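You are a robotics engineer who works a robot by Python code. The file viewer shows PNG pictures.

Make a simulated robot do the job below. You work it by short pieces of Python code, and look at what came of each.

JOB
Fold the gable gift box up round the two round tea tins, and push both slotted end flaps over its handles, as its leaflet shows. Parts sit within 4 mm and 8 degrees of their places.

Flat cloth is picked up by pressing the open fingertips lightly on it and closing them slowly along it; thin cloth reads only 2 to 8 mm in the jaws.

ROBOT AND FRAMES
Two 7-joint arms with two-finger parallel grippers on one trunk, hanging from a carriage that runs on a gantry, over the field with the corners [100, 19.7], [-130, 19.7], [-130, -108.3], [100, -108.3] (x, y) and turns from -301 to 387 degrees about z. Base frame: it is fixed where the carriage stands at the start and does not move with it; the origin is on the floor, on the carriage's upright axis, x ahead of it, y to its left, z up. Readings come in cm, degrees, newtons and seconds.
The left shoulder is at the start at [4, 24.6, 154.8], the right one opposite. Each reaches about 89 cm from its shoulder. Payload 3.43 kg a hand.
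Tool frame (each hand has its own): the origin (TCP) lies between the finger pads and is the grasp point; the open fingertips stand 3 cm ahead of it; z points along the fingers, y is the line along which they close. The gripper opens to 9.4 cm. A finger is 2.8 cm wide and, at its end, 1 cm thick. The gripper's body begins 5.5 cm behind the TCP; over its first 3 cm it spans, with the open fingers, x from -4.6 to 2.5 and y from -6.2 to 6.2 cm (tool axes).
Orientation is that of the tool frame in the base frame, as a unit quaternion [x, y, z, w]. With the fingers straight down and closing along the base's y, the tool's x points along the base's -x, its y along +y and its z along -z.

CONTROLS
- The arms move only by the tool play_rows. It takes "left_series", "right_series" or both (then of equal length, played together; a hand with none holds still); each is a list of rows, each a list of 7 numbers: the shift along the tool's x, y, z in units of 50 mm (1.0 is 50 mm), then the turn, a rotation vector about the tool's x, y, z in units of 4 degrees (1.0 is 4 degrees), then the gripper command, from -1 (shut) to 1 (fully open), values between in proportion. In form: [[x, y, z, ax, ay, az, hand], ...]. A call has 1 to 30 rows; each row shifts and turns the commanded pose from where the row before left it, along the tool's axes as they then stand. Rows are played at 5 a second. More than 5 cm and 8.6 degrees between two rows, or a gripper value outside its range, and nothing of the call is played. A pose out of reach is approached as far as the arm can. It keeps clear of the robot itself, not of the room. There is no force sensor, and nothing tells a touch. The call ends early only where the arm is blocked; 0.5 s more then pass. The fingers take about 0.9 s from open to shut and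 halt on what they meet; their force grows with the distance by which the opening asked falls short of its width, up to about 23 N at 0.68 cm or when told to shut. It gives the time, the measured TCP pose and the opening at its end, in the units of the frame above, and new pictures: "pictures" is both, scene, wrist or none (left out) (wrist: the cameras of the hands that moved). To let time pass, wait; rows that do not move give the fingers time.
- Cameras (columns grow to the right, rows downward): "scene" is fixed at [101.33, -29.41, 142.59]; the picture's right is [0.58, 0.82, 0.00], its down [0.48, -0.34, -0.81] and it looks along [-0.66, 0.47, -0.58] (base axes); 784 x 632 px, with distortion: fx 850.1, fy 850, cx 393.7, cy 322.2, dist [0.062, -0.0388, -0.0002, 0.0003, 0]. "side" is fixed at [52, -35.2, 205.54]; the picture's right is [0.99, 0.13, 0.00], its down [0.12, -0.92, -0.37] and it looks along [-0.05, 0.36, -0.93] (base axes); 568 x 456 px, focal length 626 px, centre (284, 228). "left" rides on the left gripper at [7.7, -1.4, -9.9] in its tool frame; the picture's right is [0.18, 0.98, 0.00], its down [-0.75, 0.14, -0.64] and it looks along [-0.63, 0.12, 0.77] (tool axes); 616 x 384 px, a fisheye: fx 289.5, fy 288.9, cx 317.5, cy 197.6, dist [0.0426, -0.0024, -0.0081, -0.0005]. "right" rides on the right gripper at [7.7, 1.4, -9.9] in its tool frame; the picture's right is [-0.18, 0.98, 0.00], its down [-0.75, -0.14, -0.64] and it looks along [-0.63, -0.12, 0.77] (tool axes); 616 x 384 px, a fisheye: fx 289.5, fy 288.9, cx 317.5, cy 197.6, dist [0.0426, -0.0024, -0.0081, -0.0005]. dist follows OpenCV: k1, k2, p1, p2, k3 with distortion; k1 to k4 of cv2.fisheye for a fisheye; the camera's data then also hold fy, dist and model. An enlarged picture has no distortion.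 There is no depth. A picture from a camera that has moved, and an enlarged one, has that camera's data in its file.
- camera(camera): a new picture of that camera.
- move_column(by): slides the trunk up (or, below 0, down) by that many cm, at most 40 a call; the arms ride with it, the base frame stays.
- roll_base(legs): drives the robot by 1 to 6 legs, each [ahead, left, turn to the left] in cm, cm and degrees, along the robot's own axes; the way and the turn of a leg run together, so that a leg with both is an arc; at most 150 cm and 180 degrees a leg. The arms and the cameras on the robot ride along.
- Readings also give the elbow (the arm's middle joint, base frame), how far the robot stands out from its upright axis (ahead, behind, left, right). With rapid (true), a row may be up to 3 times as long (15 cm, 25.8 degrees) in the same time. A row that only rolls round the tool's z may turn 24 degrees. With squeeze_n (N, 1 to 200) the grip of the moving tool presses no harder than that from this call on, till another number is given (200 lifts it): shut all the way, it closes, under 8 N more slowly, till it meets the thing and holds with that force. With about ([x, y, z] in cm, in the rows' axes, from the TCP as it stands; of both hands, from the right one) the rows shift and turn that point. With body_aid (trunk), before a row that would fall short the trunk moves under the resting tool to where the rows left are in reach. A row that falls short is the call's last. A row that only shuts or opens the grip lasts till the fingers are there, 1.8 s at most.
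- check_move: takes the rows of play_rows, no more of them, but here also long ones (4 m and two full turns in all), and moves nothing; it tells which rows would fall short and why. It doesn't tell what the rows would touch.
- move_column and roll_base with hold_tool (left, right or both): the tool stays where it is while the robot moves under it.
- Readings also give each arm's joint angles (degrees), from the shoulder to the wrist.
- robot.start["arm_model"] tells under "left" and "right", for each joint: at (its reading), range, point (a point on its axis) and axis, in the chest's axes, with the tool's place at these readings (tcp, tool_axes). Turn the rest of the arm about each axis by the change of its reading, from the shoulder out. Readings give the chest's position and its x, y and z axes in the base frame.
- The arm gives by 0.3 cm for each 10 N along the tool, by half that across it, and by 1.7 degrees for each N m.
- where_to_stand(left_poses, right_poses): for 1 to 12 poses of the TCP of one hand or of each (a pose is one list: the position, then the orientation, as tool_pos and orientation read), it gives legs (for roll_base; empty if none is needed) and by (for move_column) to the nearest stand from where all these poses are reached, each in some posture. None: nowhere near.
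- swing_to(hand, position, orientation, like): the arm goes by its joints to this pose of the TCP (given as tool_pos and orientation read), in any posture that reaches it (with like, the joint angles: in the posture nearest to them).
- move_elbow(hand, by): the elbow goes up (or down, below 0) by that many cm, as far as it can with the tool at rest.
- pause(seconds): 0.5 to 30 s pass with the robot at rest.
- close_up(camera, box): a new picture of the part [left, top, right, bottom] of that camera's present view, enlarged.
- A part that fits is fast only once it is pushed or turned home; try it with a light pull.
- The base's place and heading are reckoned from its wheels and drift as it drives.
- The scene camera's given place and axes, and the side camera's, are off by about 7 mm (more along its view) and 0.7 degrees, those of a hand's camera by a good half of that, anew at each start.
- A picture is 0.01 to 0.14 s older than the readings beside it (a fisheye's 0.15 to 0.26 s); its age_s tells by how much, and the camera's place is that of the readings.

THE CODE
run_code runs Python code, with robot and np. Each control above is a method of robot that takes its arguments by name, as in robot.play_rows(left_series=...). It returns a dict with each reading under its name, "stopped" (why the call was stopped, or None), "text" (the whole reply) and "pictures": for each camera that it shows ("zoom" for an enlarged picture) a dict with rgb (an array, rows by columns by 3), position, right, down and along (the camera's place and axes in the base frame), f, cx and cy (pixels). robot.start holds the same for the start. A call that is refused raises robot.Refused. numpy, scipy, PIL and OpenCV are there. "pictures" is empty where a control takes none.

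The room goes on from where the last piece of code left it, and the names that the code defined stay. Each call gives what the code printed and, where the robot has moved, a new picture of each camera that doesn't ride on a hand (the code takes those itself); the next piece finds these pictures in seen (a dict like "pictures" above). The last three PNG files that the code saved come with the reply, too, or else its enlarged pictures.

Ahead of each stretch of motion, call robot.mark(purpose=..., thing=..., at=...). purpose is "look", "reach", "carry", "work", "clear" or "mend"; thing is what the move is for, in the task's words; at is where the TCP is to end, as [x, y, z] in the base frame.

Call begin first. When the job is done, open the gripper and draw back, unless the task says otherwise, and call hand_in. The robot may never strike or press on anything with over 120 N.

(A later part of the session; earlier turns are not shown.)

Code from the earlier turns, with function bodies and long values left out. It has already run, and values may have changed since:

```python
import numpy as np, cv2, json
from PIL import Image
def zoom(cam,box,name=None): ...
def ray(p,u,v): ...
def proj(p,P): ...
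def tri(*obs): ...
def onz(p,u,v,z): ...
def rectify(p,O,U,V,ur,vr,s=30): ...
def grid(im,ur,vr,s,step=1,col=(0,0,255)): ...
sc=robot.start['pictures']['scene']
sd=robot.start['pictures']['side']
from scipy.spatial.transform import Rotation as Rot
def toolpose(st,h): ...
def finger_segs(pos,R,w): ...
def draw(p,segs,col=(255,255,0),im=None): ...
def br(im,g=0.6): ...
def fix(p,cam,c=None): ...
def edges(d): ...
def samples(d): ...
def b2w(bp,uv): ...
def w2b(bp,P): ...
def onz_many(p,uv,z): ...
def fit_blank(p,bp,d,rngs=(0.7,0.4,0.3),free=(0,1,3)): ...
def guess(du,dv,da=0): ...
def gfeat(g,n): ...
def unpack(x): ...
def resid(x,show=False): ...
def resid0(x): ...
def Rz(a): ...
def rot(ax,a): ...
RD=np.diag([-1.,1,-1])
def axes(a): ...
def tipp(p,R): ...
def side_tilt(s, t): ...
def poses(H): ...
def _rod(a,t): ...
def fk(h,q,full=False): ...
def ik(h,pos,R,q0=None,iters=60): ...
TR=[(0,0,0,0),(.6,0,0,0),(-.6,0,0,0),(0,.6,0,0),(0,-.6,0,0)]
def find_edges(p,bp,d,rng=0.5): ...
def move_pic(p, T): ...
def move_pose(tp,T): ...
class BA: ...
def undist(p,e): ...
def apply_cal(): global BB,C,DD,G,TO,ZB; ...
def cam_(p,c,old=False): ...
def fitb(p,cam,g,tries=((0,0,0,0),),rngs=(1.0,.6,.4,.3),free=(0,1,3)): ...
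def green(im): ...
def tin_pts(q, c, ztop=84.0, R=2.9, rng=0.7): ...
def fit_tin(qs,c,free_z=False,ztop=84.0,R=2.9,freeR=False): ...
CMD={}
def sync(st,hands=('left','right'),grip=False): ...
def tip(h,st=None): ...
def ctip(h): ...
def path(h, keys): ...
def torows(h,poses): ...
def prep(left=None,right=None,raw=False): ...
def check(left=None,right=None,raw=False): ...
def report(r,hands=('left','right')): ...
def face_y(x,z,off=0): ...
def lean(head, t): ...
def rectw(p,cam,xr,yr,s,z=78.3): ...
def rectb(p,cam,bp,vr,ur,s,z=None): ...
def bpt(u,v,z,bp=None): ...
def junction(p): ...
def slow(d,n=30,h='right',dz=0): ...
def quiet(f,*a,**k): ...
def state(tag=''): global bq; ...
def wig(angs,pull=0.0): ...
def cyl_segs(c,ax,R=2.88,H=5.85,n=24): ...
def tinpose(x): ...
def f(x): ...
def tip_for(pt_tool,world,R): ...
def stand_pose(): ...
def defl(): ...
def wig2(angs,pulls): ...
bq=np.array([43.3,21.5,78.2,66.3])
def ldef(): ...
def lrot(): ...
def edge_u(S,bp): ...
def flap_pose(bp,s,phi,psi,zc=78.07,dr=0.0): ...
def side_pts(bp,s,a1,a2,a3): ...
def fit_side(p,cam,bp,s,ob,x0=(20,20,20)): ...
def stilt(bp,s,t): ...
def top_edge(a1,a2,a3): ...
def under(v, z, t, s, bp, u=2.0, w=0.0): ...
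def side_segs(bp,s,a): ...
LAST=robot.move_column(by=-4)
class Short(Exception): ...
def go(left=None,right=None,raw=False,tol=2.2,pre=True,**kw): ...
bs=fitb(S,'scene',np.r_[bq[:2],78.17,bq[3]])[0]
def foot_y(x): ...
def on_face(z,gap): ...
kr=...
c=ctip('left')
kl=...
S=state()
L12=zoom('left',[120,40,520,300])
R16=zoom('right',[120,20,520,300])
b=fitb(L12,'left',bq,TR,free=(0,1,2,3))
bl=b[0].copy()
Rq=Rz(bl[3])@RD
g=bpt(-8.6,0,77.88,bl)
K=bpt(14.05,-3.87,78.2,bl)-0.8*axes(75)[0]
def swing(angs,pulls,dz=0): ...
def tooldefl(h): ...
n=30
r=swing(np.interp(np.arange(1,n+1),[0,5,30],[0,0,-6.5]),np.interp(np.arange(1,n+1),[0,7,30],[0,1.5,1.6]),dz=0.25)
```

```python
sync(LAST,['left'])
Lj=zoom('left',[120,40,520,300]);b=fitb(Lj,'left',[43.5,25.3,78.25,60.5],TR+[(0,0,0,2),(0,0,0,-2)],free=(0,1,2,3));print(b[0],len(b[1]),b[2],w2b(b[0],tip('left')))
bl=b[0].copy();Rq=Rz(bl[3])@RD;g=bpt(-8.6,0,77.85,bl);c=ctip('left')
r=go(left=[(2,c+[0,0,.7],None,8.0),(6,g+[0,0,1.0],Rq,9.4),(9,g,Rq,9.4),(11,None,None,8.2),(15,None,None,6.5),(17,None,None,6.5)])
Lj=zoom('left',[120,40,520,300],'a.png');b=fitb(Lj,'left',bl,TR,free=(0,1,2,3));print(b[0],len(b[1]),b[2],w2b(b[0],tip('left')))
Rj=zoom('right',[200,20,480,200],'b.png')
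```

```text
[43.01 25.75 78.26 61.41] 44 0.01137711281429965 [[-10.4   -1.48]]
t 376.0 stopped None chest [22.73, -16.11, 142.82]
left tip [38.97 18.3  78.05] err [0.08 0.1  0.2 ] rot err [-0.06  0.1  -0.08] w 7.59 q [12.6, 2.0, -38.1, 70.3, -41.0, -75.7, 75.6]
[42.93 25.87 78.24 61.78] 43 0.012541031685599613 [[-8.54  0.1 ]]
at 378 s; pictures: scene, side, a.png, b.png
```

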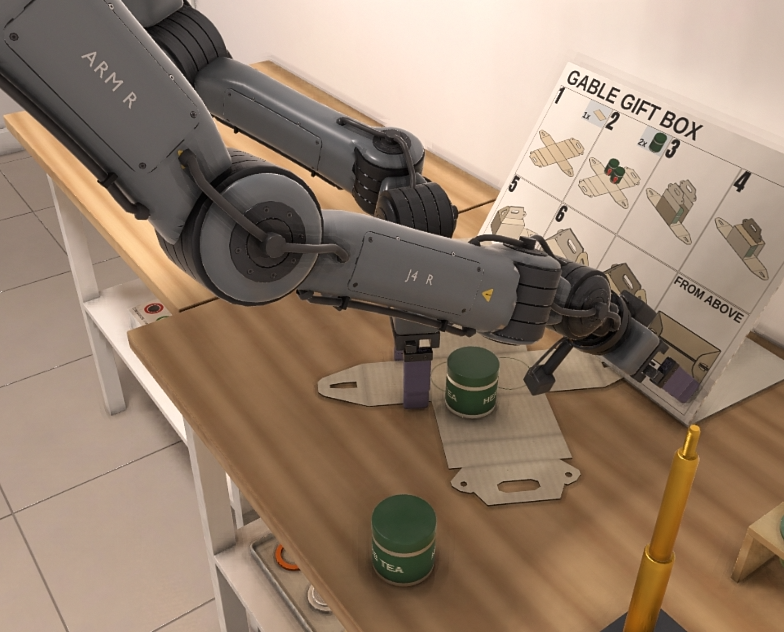

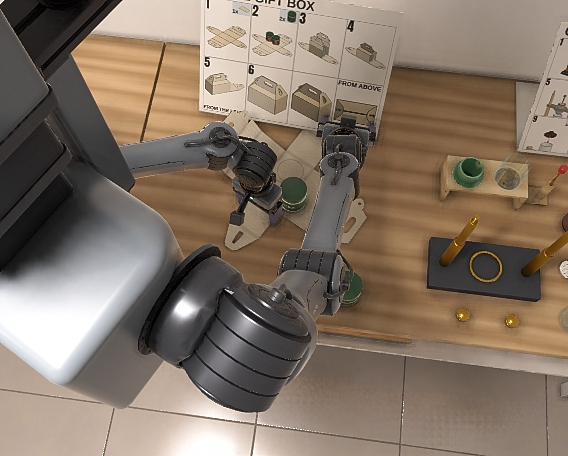

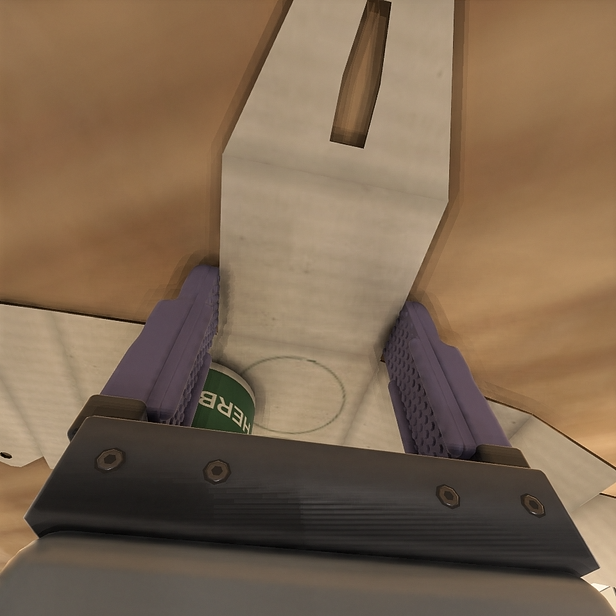

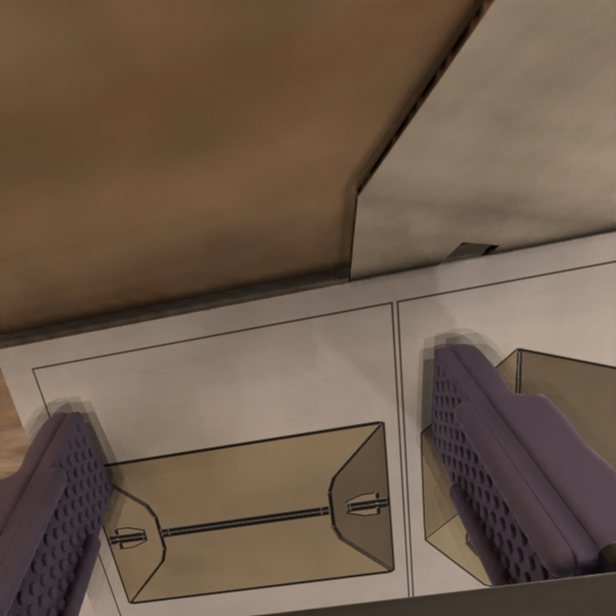

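```python
bl=b[0].copy();K=bpt(14.05,-3.87,78.2,bl)-0.7*axes(70)[0];print(K)
def gripu():
    global bl
    Lj=zoom('left',[120,40,520,300]);p,R=toolpose(LAST,'left');hd=np.degrees(np.arctan2(-R[1,0],-R[0,0]));best=None
    g=np.r_[(tip('left')+GU*axes(hd)[0])[:2],78.25,hd]
    b=fitb(Lj,'left',g,[(0,0,0,0),(.4,.5,0,0),(.8,1,0,0)],free=(0,1,3));bl=b[0]
    return w2b(bl,tip('left'))[0],len(b[1])
GU=8.7
r=swing(np.interp(np.arange(1,n+1),[0,6,30],[0,0,-5]),np.interp(np.arange(1,n+1),[0,8,30],[0,1.5,1.6]),dz=-0.3)
print(tooldefl('left'),tooldefl('right'),gripu(),bl)
Rj=zoom('right',[200,20,480,200],'a.png');Lj=zoom('left',[120,40,520,300],'b.png')
```

```text
[45.93 39.42 78.2 ]
t 385.8 stopped None chest [22.76, -16.19, 142.78]
left tip [37.21 18.18 78.09] err [0.97 0.57 0.54] rot err [ 1.   -0.89  1.23] w 7.63 q [11.1, 5.7, -39.1, 74.6, -44.3, -74.5, 76.2]
(array([-1.01, -0.49, -0.54]), array([ 0.19, -1.33, -1.23])) (array([ 0.01,  0.23, -0.45]), array([-0.18, -0.18, -0.01])) (array([-8.82,  0.15]), 47) [41.6  25.83 78.25 59.11]
at 387 s; pictures: scene, side, a.png, b.png
```

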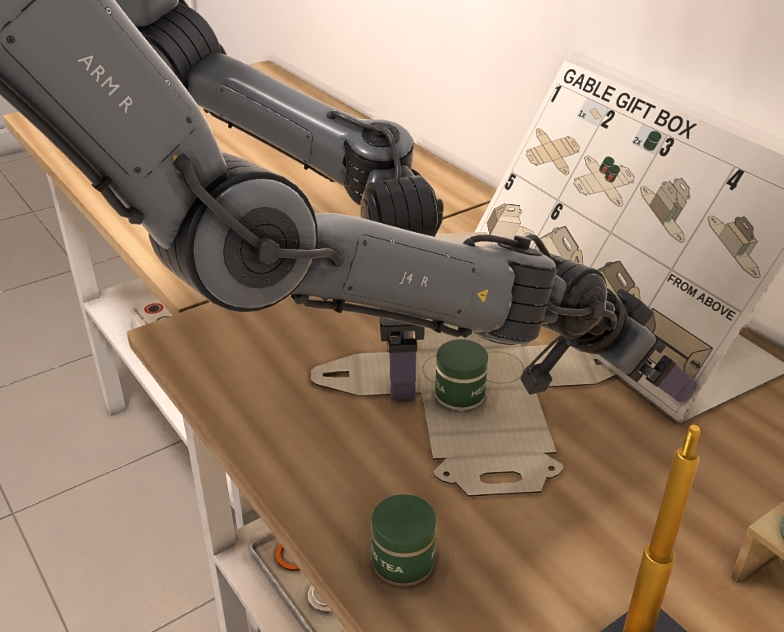

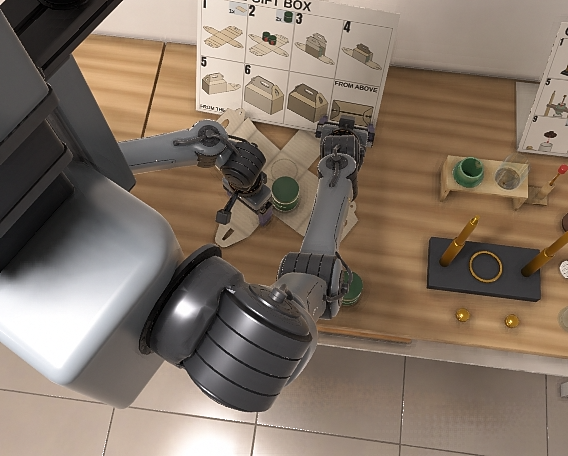

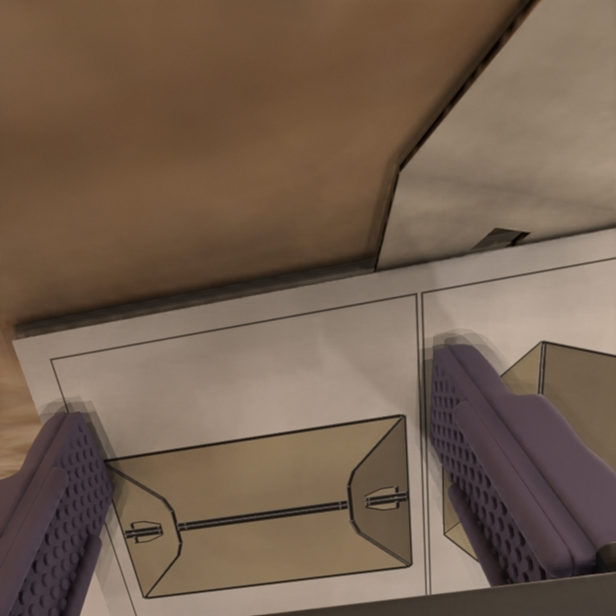

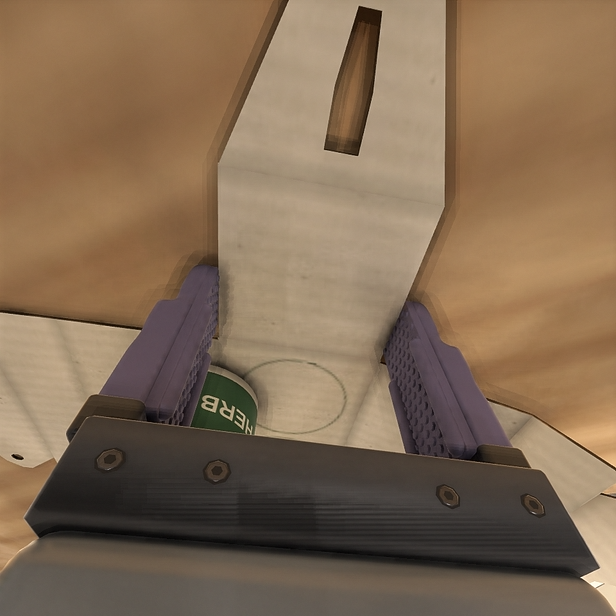

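```python
m=tip('left');Rm=toolpose(LAST,'left')[1];hd=np.degrees(np.arctan2(-Rm[1,0],-Rm[0,0]))
r=go(left=[(5,[m[0]+.05,m[1]+.15,77.85],Rz(hd)@RD,6.5)])
robot.mark(purpose='mend',thing='leaflet',at=[54,40.8,83.5])
LAST=robot.move_column(by=-3,hold_tool='both');report(LAST)
Rj=zoom('right',[130,20,520,260],'a.png');q=cam_(Rj,'right')
Image.fromarray(grid(rectify(q,[0,0,78.3],[1,0,0],[0,1,0],(40,68),(30,44),36),(40,68),(30,44),36)).save('b.png')
Pd=cam_(zoom('side',[185,60,400,180]),'side');Image.fromarray(grid(rectify(Pd,[0,0,78.3],[1,0,0],[0,1,0],(15,68),(30,47),24),(15,68),(30,47),24)).save('c.png')
```

```text
t 390.0 stopped None chest [22.53, -16.17, 142.58]
left tip [36.94 18.33 77.87] err [-0.32 -0.01  0.02] rot err [ 0.1   0.06 -0.26] w 7.6 q [11.6, 4.4, -37.3, 73.0, -45.6, -75.4, 75.4]
t 391.1 stopped None chest [22.6, -16.25, 139.85]
left tip [37.02 18.41 77.97] err [-0.23  0.07  0.12] rot err [0.2  0.11 0.1 ] w 7.6 q [9.2, 2.3, -31.6, 78.0, -51.6, -81.5, 77.2]
right tip [56.31 40.34 81.44] err [ 0.01 -0.06  0.11] rot err [0.23 0.38 0.34] w 9.37 q [23.2, 0.6, -27.9, 53.1, -6.3, -27.3, 12.7]
at 392 s; pictures: scene, side, a.png, b.png, c.png
```

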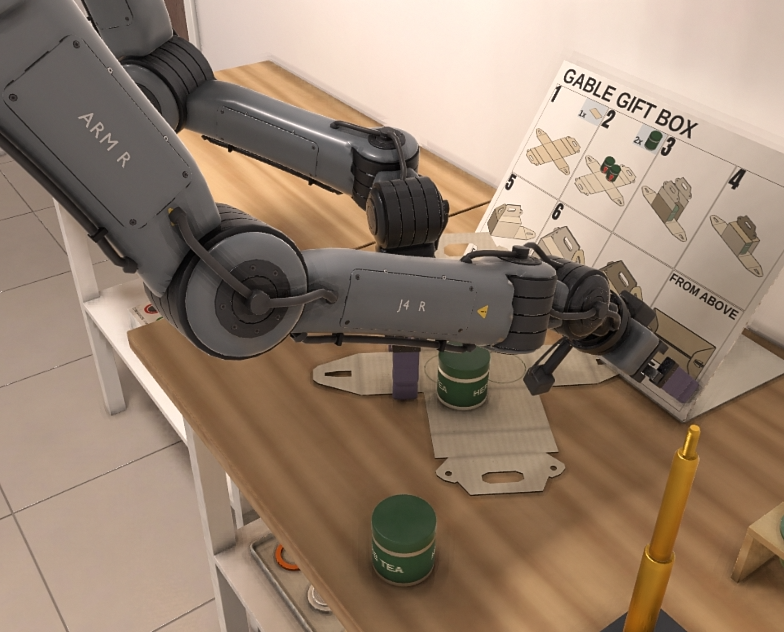

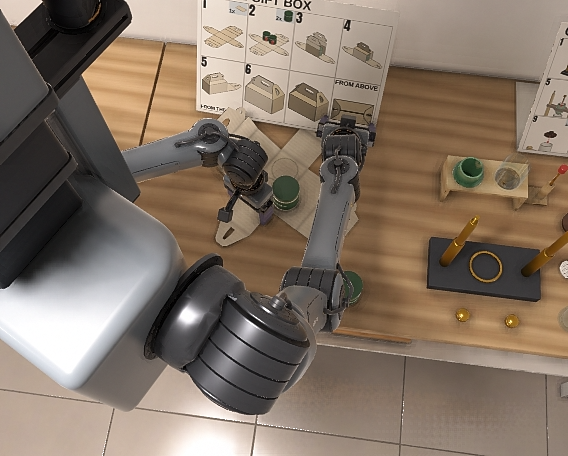

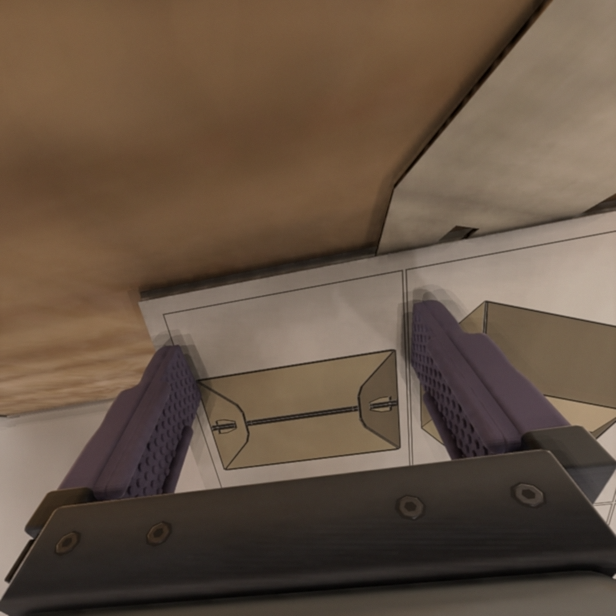

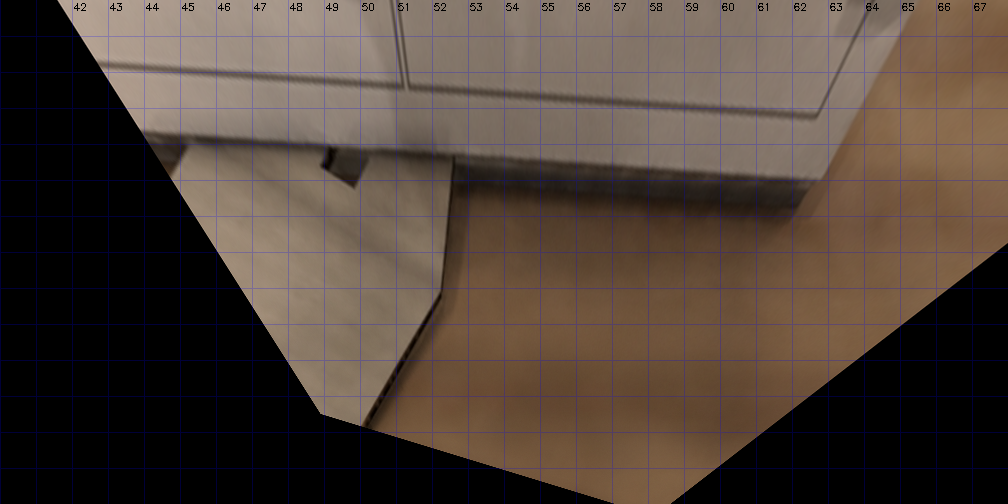

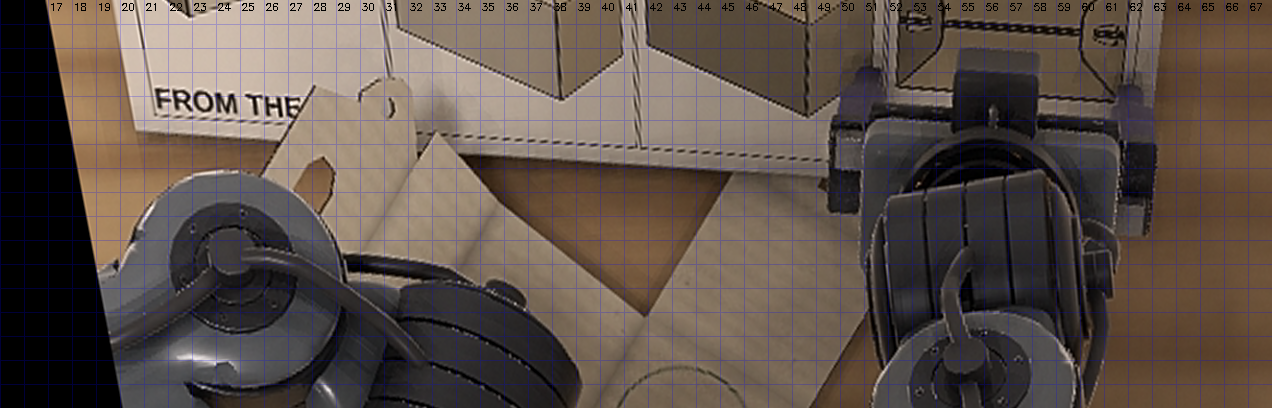

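```python
sync(LAST,['right']);c=ctip('right');cl=ctip('left');Rs=lean(90,46)
r=go(right=[(2,c+[0,-.35,0],None,8),(6,[57.3,40.0,81.4],lean(87,46),3.0),(8,[57.3,40.3,81.4],lean(87,46),3.0),(18,[57.3,42.9,81.4],Rs,3.0)],
     left=[(8,cl,None,6.5),(18,cl+[0,1.75,0],None,6.5)])
print(tooldefl('left'),tooldefl('right'))
r=go(right=[(6,ctip('right')+[0,.9,0],None,3.0)]);print(tooldefl('left'),tooldefl('right'),gripu(),bl)
def jview(name):
    Rj=zoom('right',[150,0,560,250]);q=cam_(Rj,'right')
    Image.fromarray(np.vstack([grid(rectify(q,[0,0,78.33],[1,0,0],[0,1,0],(40,64),(33,45),40),(40,64),(33,45),40)])).save(name);return Rj
Rj=jview('a.png');Image.fromarray(Rj['rgb']).save('b.png')
```

```text
t 398.1 stopped None chest [22.69, -16.29, 139.88]
left tip [37.63 19.54 77.9 ] err [ 0.36 -0.53  0.05] rot err [-0.15 -0.21  1.69] w 7.59 q [10.7, 1.7, -30.4, 76.0, -50.9, -81.1, 76.8]
right tip [57.29 42.25 81.5 ] err [-0.02 -0.65  0.11] rot err [-0.05 -0.36  0.02] w 2.85 q [29.7, -0.5, -27.0, 43.2, -11.6, -22.7, 11.4]
(array([ 0.26, -0.59, -0.05]), array([ 0.26,  0.01, -1.69])) (array([ 0.38,  0.02, -0.54]), array([ 0.24,  0.05, -0.28]))
t 399.4 stopped None chest [22.67, -16.33, 139.89]
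right tip [57.16 42.87 81.37] err [-0.14 -0.92 -0.01] rot err [-0.31 -0.23  0.34] w 2.89 q [31.2, -1.3, -27.0, 40.6, -12.0, -22.0, 11.2]
(array([ 0.08, -0.38, -0.21]), array([ 0.27, -0.25, -1.69])) (array([ 0.65,  0.14, -0.65]), array([-0.08,  0.31, -0.4 ])) (array([-8.88,  0.1 ]), 41) [41.8  27.62 78.25 60.78]
at 400 s; pictures: scene, side, a.png, b.png
```

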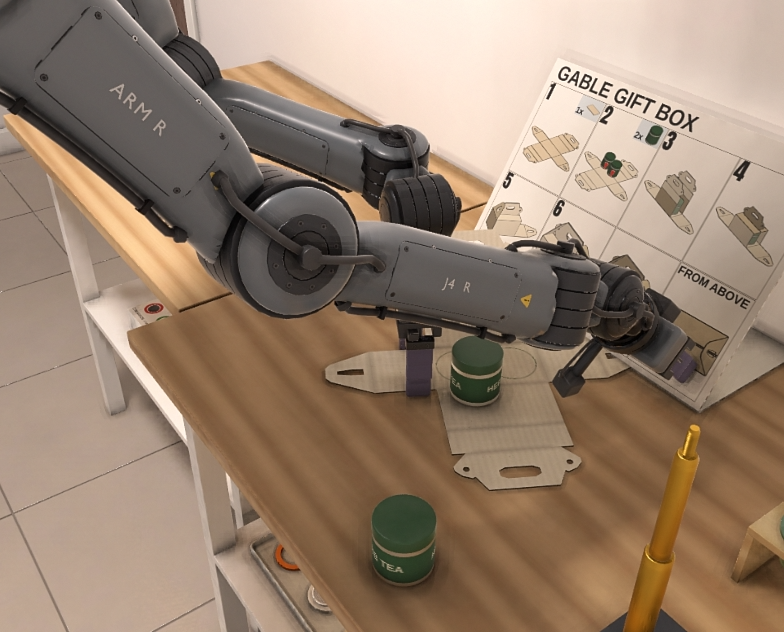

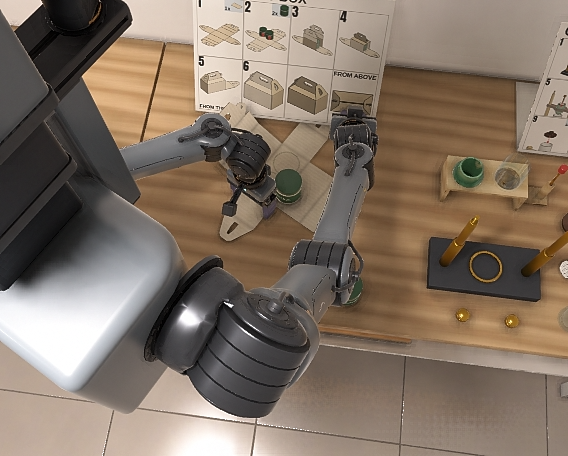

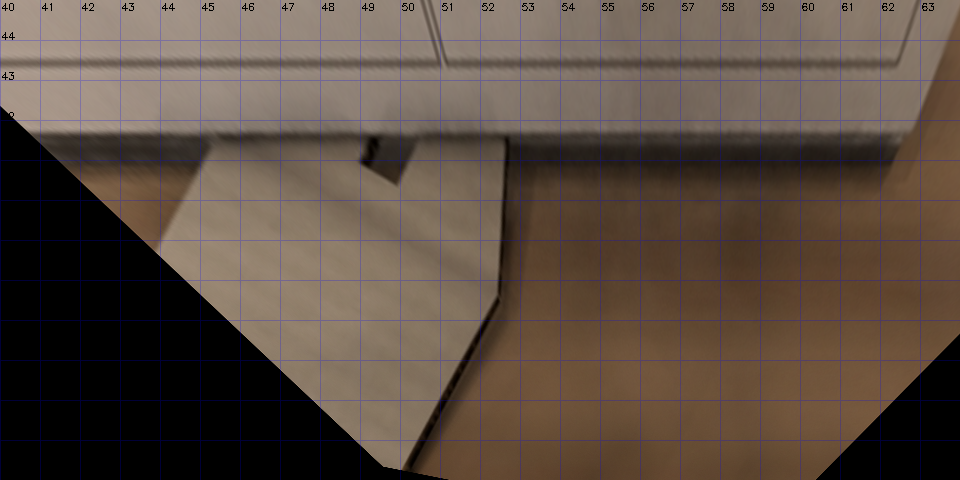

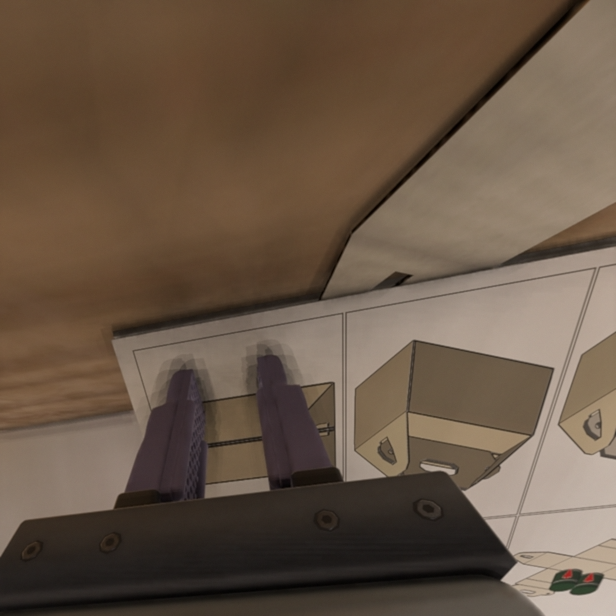

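```python
K=np.array([45.2,41.6,78.2])
r=go(right=[(3,ctip('right')+[0,.2,0],None,3.0)])
for i in range(2):
    r=quiet(swing,np.linspace(0,-5,n+1)[1:],np.linspace(0,.6 if i==0 else .05,n+1)[1:],dz=-0.15 if i==0 else 0)
    print(r['left_gripper_width'],tooldefl('left'),tooldefl('right'),gripu(),bl)
    Rj=jview('ab'[i]+'.png')
    if r['left_gripper_width']<7.3: break
```

```text
t 403.0 stopped None chest [22.58, -16.4, 139.97]
right tip [57.17 42.88 81.38] err [-0.13 -1.11 -0.  ] rot err [-0.31 -0.23  0.34] w 2.89 q [31.4, -1.3, -27.0, 40.4, -12.0, -22.1, 11.2]
7.75 (array([-0.67, -1.38, -0.4 ]), array([ 1.38, -0.72, -1.61])) (array([ 0.78,  0.11, -0.8 ]), array([-0.4 ,  0.41, -0.53])) (array([-8.88,  0.16]), 43) [41.2  27.67 78.25 58.  ]
6.59 (array([-0.14, -0.4 , -0.42]), array([ 1.48, -0.22,  0.51])) (array([ 0.78,  0.1 , -0.8 ]), array([-0.01,  0.23, -0.44])) (array([-9.87, -0.66]), 41) [39.99 28.69 78.25 54.01]
at 416 s; pictures: scene, side, a.png, b.png
```

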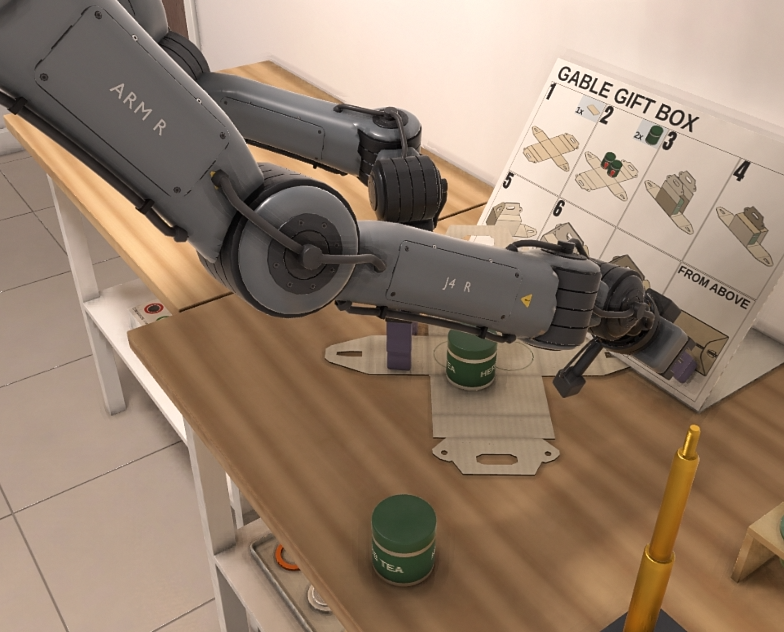

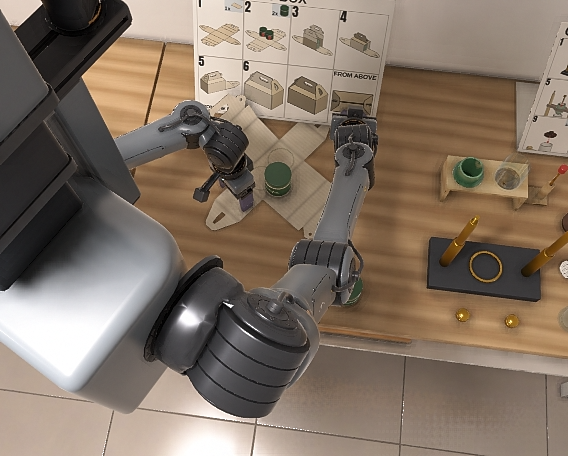

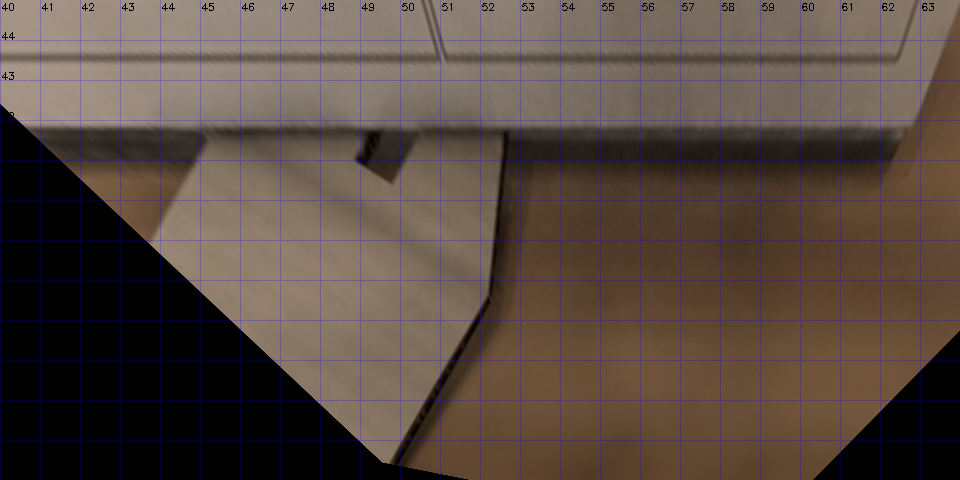

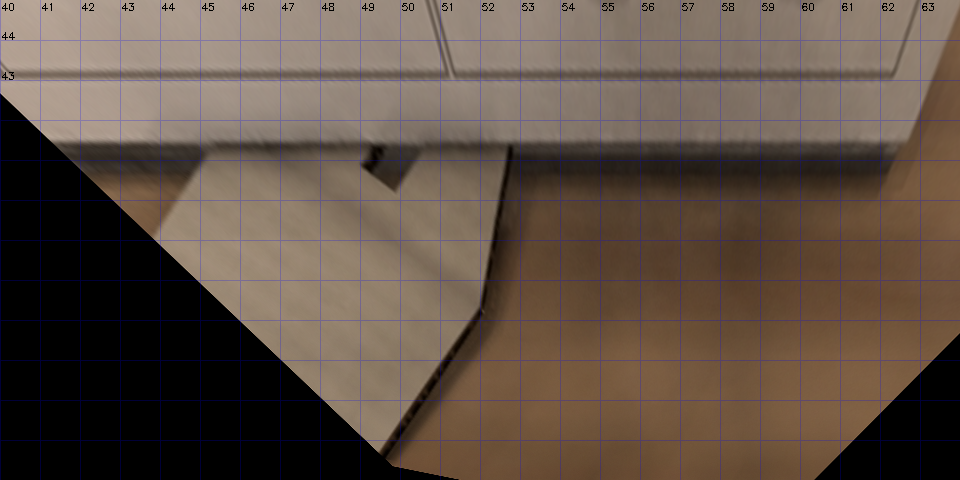

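```python
sd_=cam_(sd,'side')
Image.fromarray(grid(rectify(cam_(seen['side'],'side'),[0,0,78.1],[1,0,0],[0,1,0],(-10,100),(-10,62),11),(-10,100),(-10,62),11,5)).save('a.png')
Image.fromarray(grid(rectify(sd_,[0,0,78.1],[1,0,0],[0,1,0],(-10,100),(-10,62),11),(-10,100),(-10,62),11,5)).save('b.png')
sc_=cam_(sc,'scene');print('rack leg',onz(sc_,738,582,78.0),'pin base',onz(sc_,630,613,80.0))
print('table seam', [tri((sc_,*a),(sd_,*b)) for a,b in [((130,334),(110,283))]], onz(sc_,180,311,78.0),onz(sd_,113,265,78.0),onz(sc_,495,203,78.0),onz(sd_,162,44,78.0))
report(LAST)
```

```text
rack leg [79.36 25.76 78.  ] pin base [76.72 13.76 80.  ]
table seam [(array([ 9.83, -3.72, 77.49]), [1.37, 1.37])] [ 9.7   1.96 78.  ] [ 9.77  1.56 78.  ] [10.81 56.45 78.  ] [ 8.74 59.42 78.  ]
t 415.6 stopped None chest [22.74, -16.37, 139.75]
left tip [33.65 21.1  78.12] err [ 0.39 -0.17  0.42] rot err [-0.83 -1.24 -0.51] w 6.59 q [8.6, 5.2, -24.7, 79.7, -61.2, -79.1, 69.0]
right tip [57.2  42.88 81.39] err [-0.1  -1.11 -0.  ] rot err [-0.23 -0.31  0.31] w 2.83 q [31.4, -1.3, -27.0, 40.4, -12.0, -22.1, 11.2]
at 416 s; pictures: a.png, b.png
```

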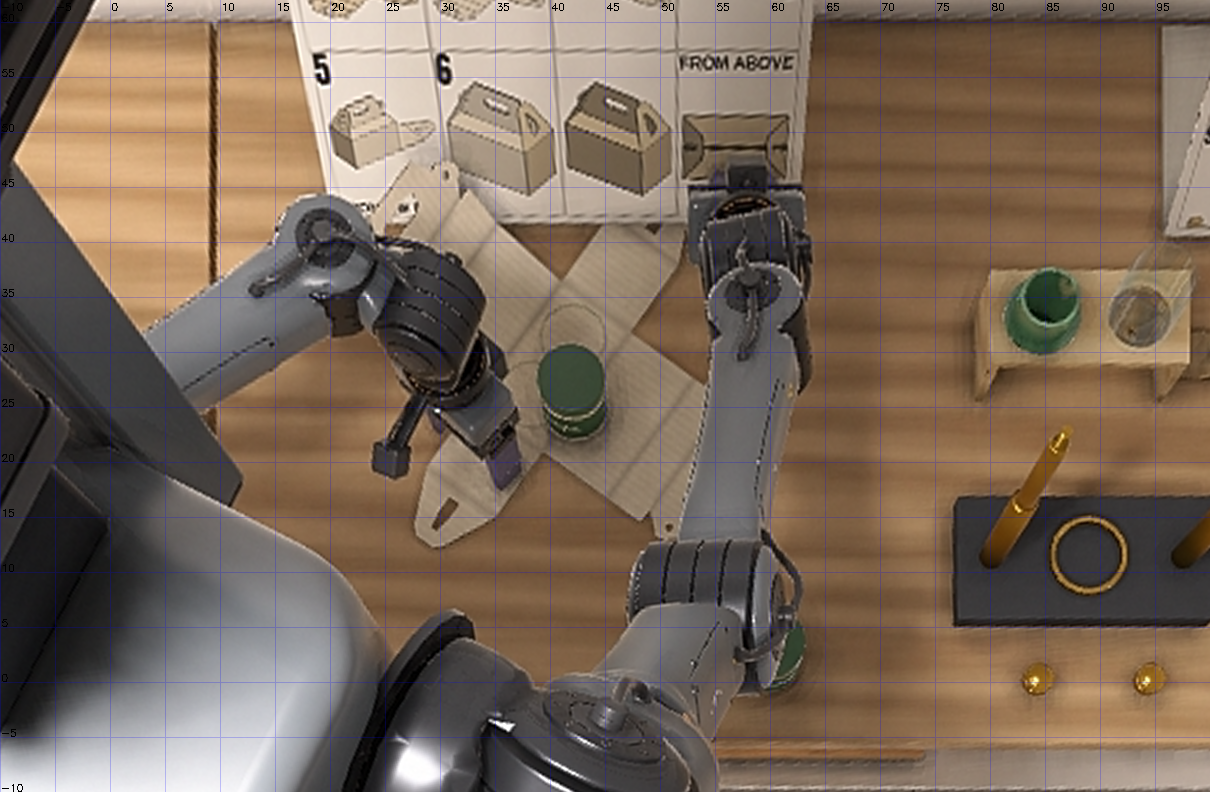

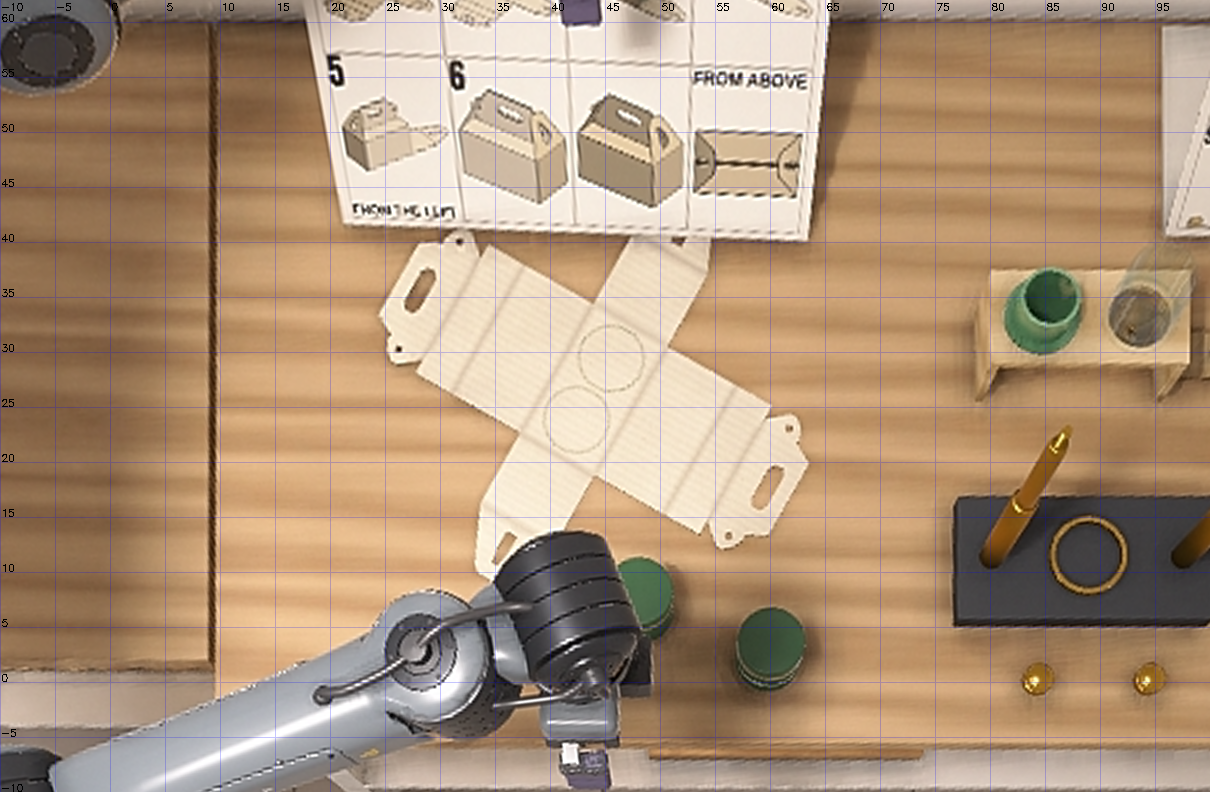

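```python
sync(LAST,['left']);GU=9.9;print(gripu(),bl)
Rq=Rz(bl[3])@RD;g=bpt(-8.6,0,77.85,bl);c=ctip('left');cr=ctip('right')
robot.mark(purpose='mend',thing='gift box blank',at=list(g+[0,0,3]))
r=go(left=[(2,c+[0,0,.7],None,8.0),(6,g+[0,0,1.0],Rq,9.4),(9,g,Rq,9.4),(11,None,None,8.2),(15,None,None,6.5),(17,None,None,6.5)],
     right=[(4,cr+[0,-1.5,.1],None,3),(10,[57,36,86],lean(84,34),6),(17,[55,28,91],lean(70,12),9.4)])
assert 7.4<r['left_gripper_width']<7.8
c=ctip('left')
robot.mark(purpose='mend',thing='gift box blank',at=list(c+[-10,-.6,3]))
r=go(left=[(4,c+[-0.4,-0.7,.05],None,6.5),(22,c+[-9.8,-0.9,.05],None,6.5)])
GU=8.7;print(tooldefl('left'),gripu(),bl)
def plan_view(name):
    Pd=cam_(zoom('side',[110,40,410,280]),'side');Pc=cam_(zoom('scene',[250,170,730,560]),'scene')
    Image.fromarray(np.hstack([grid(rectify(q,[0,0,78.25],[1,0,0],[0,1,0],(0,78),(-4,50),11),(0,78),(-4,50),11,5) for q in(Pd,Pc)])).save(name);return Pd,Pc
plan_view('a.png');
```

```text
(array([-10.89,  -0.7 ]), 33) [41.42 28.76 78.25 48.31]
t 424.1 stopped None chest [22.72, -16.09, 139.96]
left tip [35.38 22.49 78.11] err [-0.33  0.19  0.26] rot err [-0.67 -0.18 -0.77] w 7.03 q [12.3, 3.4, -26.3, 74.6, -58.6, -79.4, 68.1]
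right tip [55.12 28.3  91.08] err [0.11 0.31 0.09] rot err [-0.12  0.03 -0.32] w 9.38 q [16.2, -2.9, -17.6, 85.5, -14.4, -90.0, 25.5]
Traceback (most recent call last):
  File "code76", line 7, in <module>
    assert 7.4<r['left_gripper_width']<7.8
           ^^^^^^^^^^^^^^^^^^^^^^^^^^^^^^^
AssertionError
at 424 s; pictures: scene, side, 281_zoom.png
```

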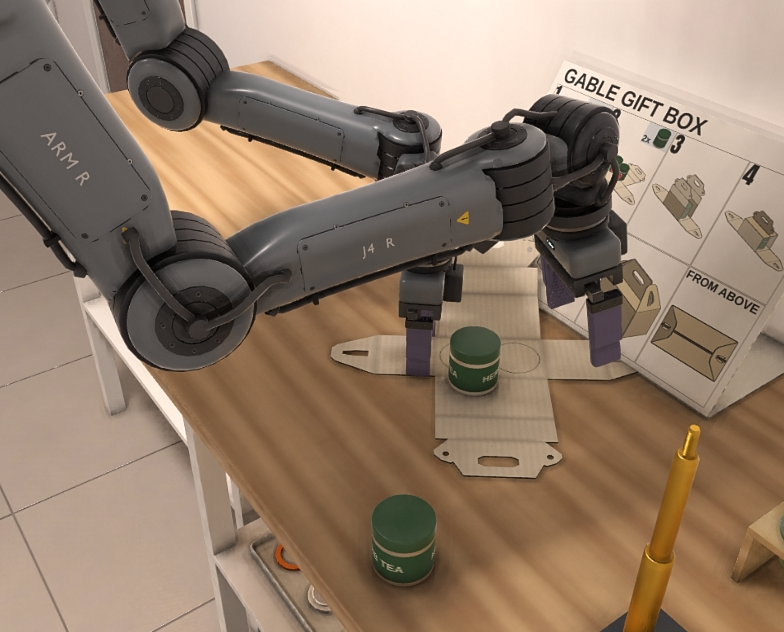

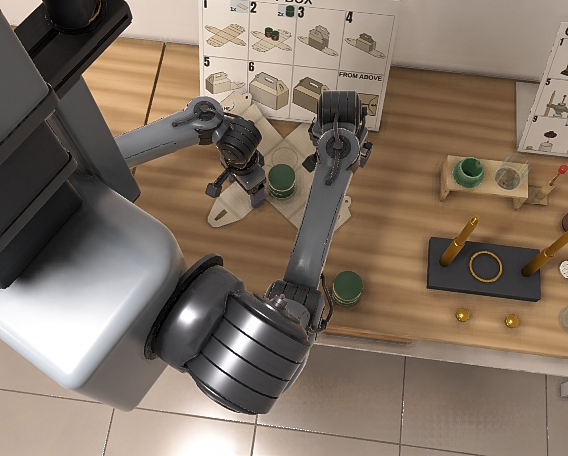

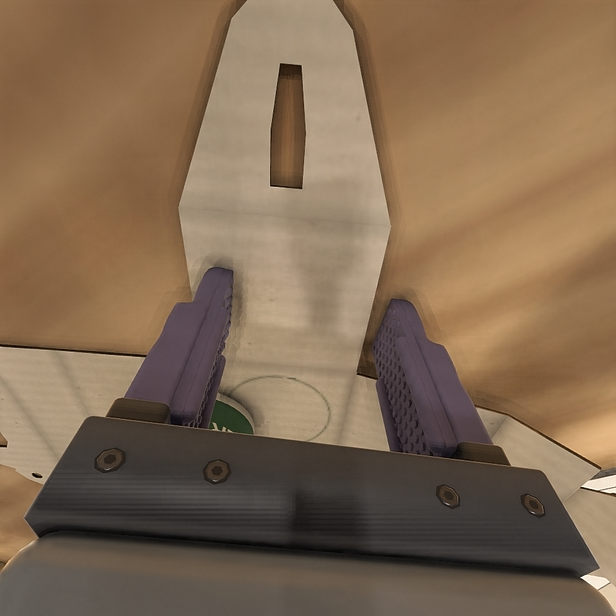

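```python
import inspect
from PIL import Image
p=robot.camera(camera="scene"); ps=p["pictures"]["scene"]
p2=robot.camera(camera="side"); pd=p2["pictures"]["side"]
p3=robot.camera(camera="left"); pl=p3["pictures"]["left"]
Image.fromarray(ps["rgb"]).save("a_scene.png"); Image.fromarray(pd["rgb"]).resize((1136,912)).save("a_side.png"); Image.fromarray(pl["rgb"]).resize((1232,768)).save("a_left.png")
print(p3["text"])
```

```text
taken
at 426 s; pictures: a_scene.png, a_side.png, a_left.png
```

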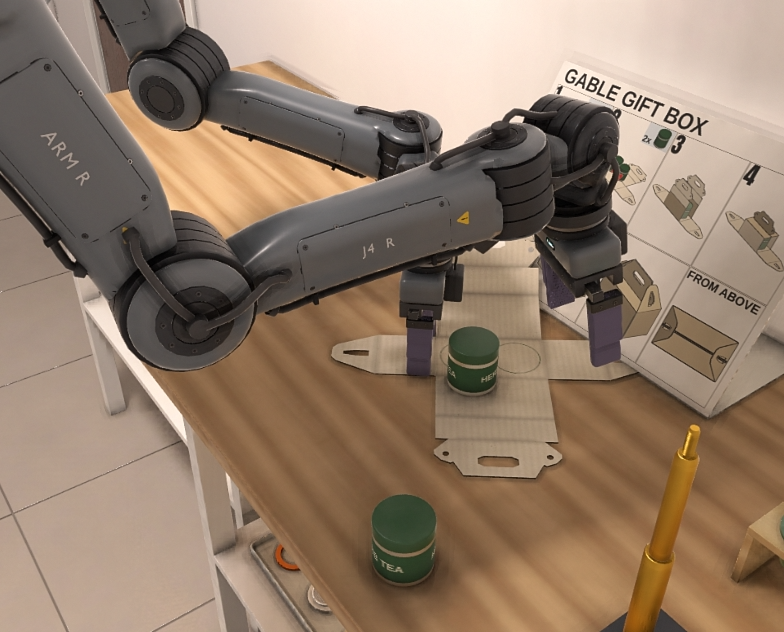

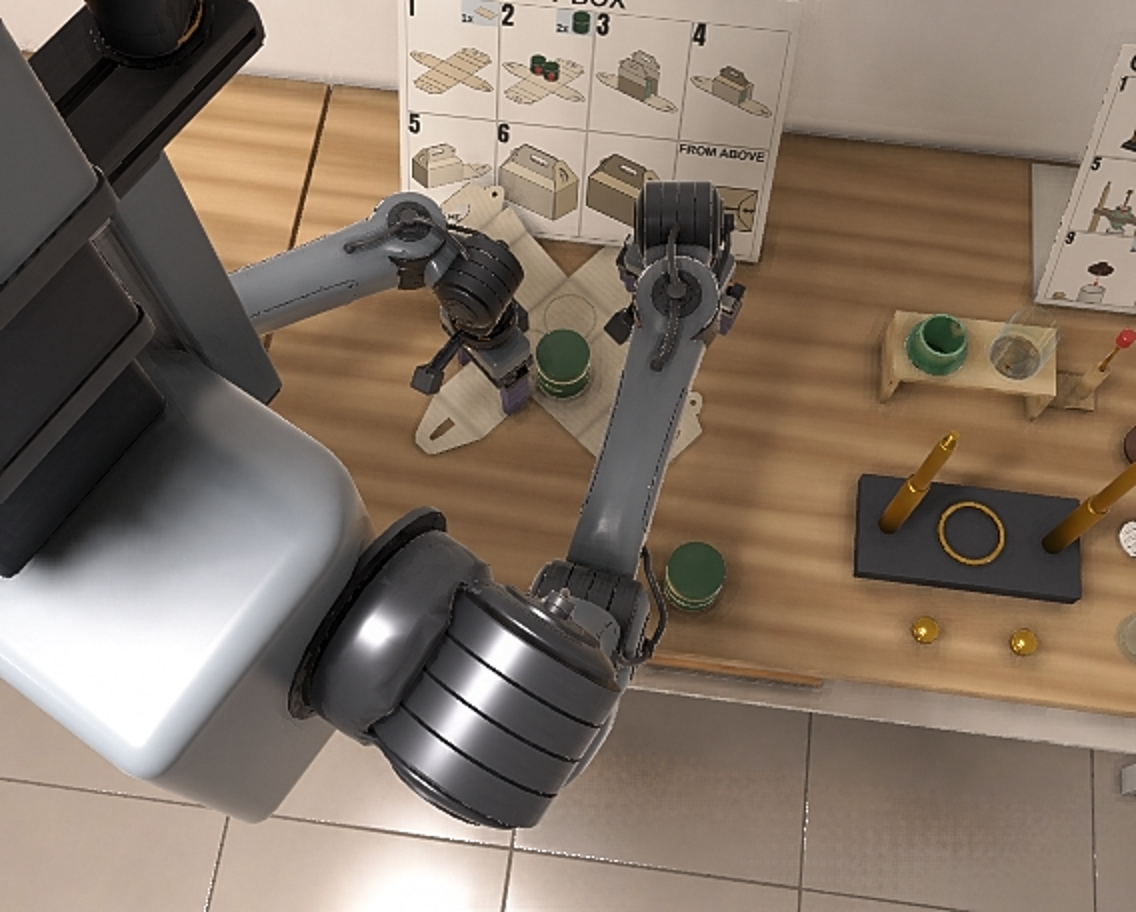

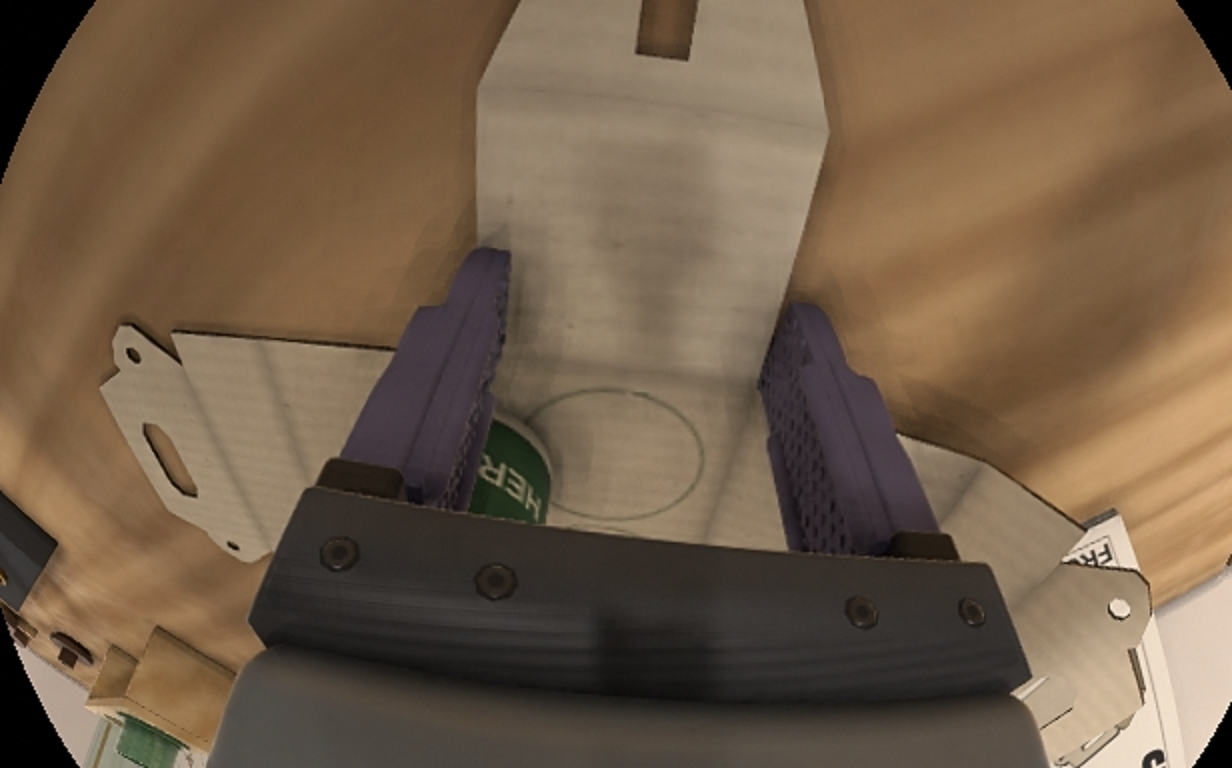

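```python
bq=np.array([40.8,28.7,78.2,53.5])
S=state('now')
Z=zoom('scene',[520,300,720,440],'a_jam.png')
p3=robot.camera(camera="right"); pr=p3["pictures"]["right"]
Image.fromarray(pr["rgb"]).resize((1232,768)).save("a_right.png")
Z2=zoom('side',[200,80,400,240],'a_side.png')
print(fit_tin([cam_(S,'scene'),cam_(Z2,'side')],(42,25.5),ztop=84.0))
print(LAST['text'])
```

```text
now blank [41.21 29.05 78.3  51.47] 136 0.034 grip at [ 8.07 11.34]
Traceback (most recent call last):
  File "code78", line 8, in <module>
    print(fit_tin([cam_(S,'scene'),cam_(Z2,'side')],(42,25.5),ztop=84.0))
          ~~~~~~~^^^^^^^^^^^^^^^^^^^^^^^^^^^^^^^^^^^^^^^^^^^^^^^^^^^^^^^
  File "code21", line 40, in fit_tin
    s=least_squares(f,x[fr],loss='cauchy',f_scale=.04);x[fr]=s.x
  File "code21", line 39, in f
    return np.concatenate([np.linalg.norm(onz_many(q,e,xx[2]-.05)[:,:2]-xx[:2],axis=1)-xx[3] for q,e in obs])
           ~~~~~~~~~~~~~~^^^^^^^^^^^^^^^^^^^^^^^^^^^^^^^^^^^^^^^^^^^^^^^^^^^^^^^^^^^^^^^^^^^^^^^^^^^^^^^^^^^^
ValueError: need at least one array to concatenate
at 432 s; pictures: a_jam.png, a_right.png, a_side.png
```

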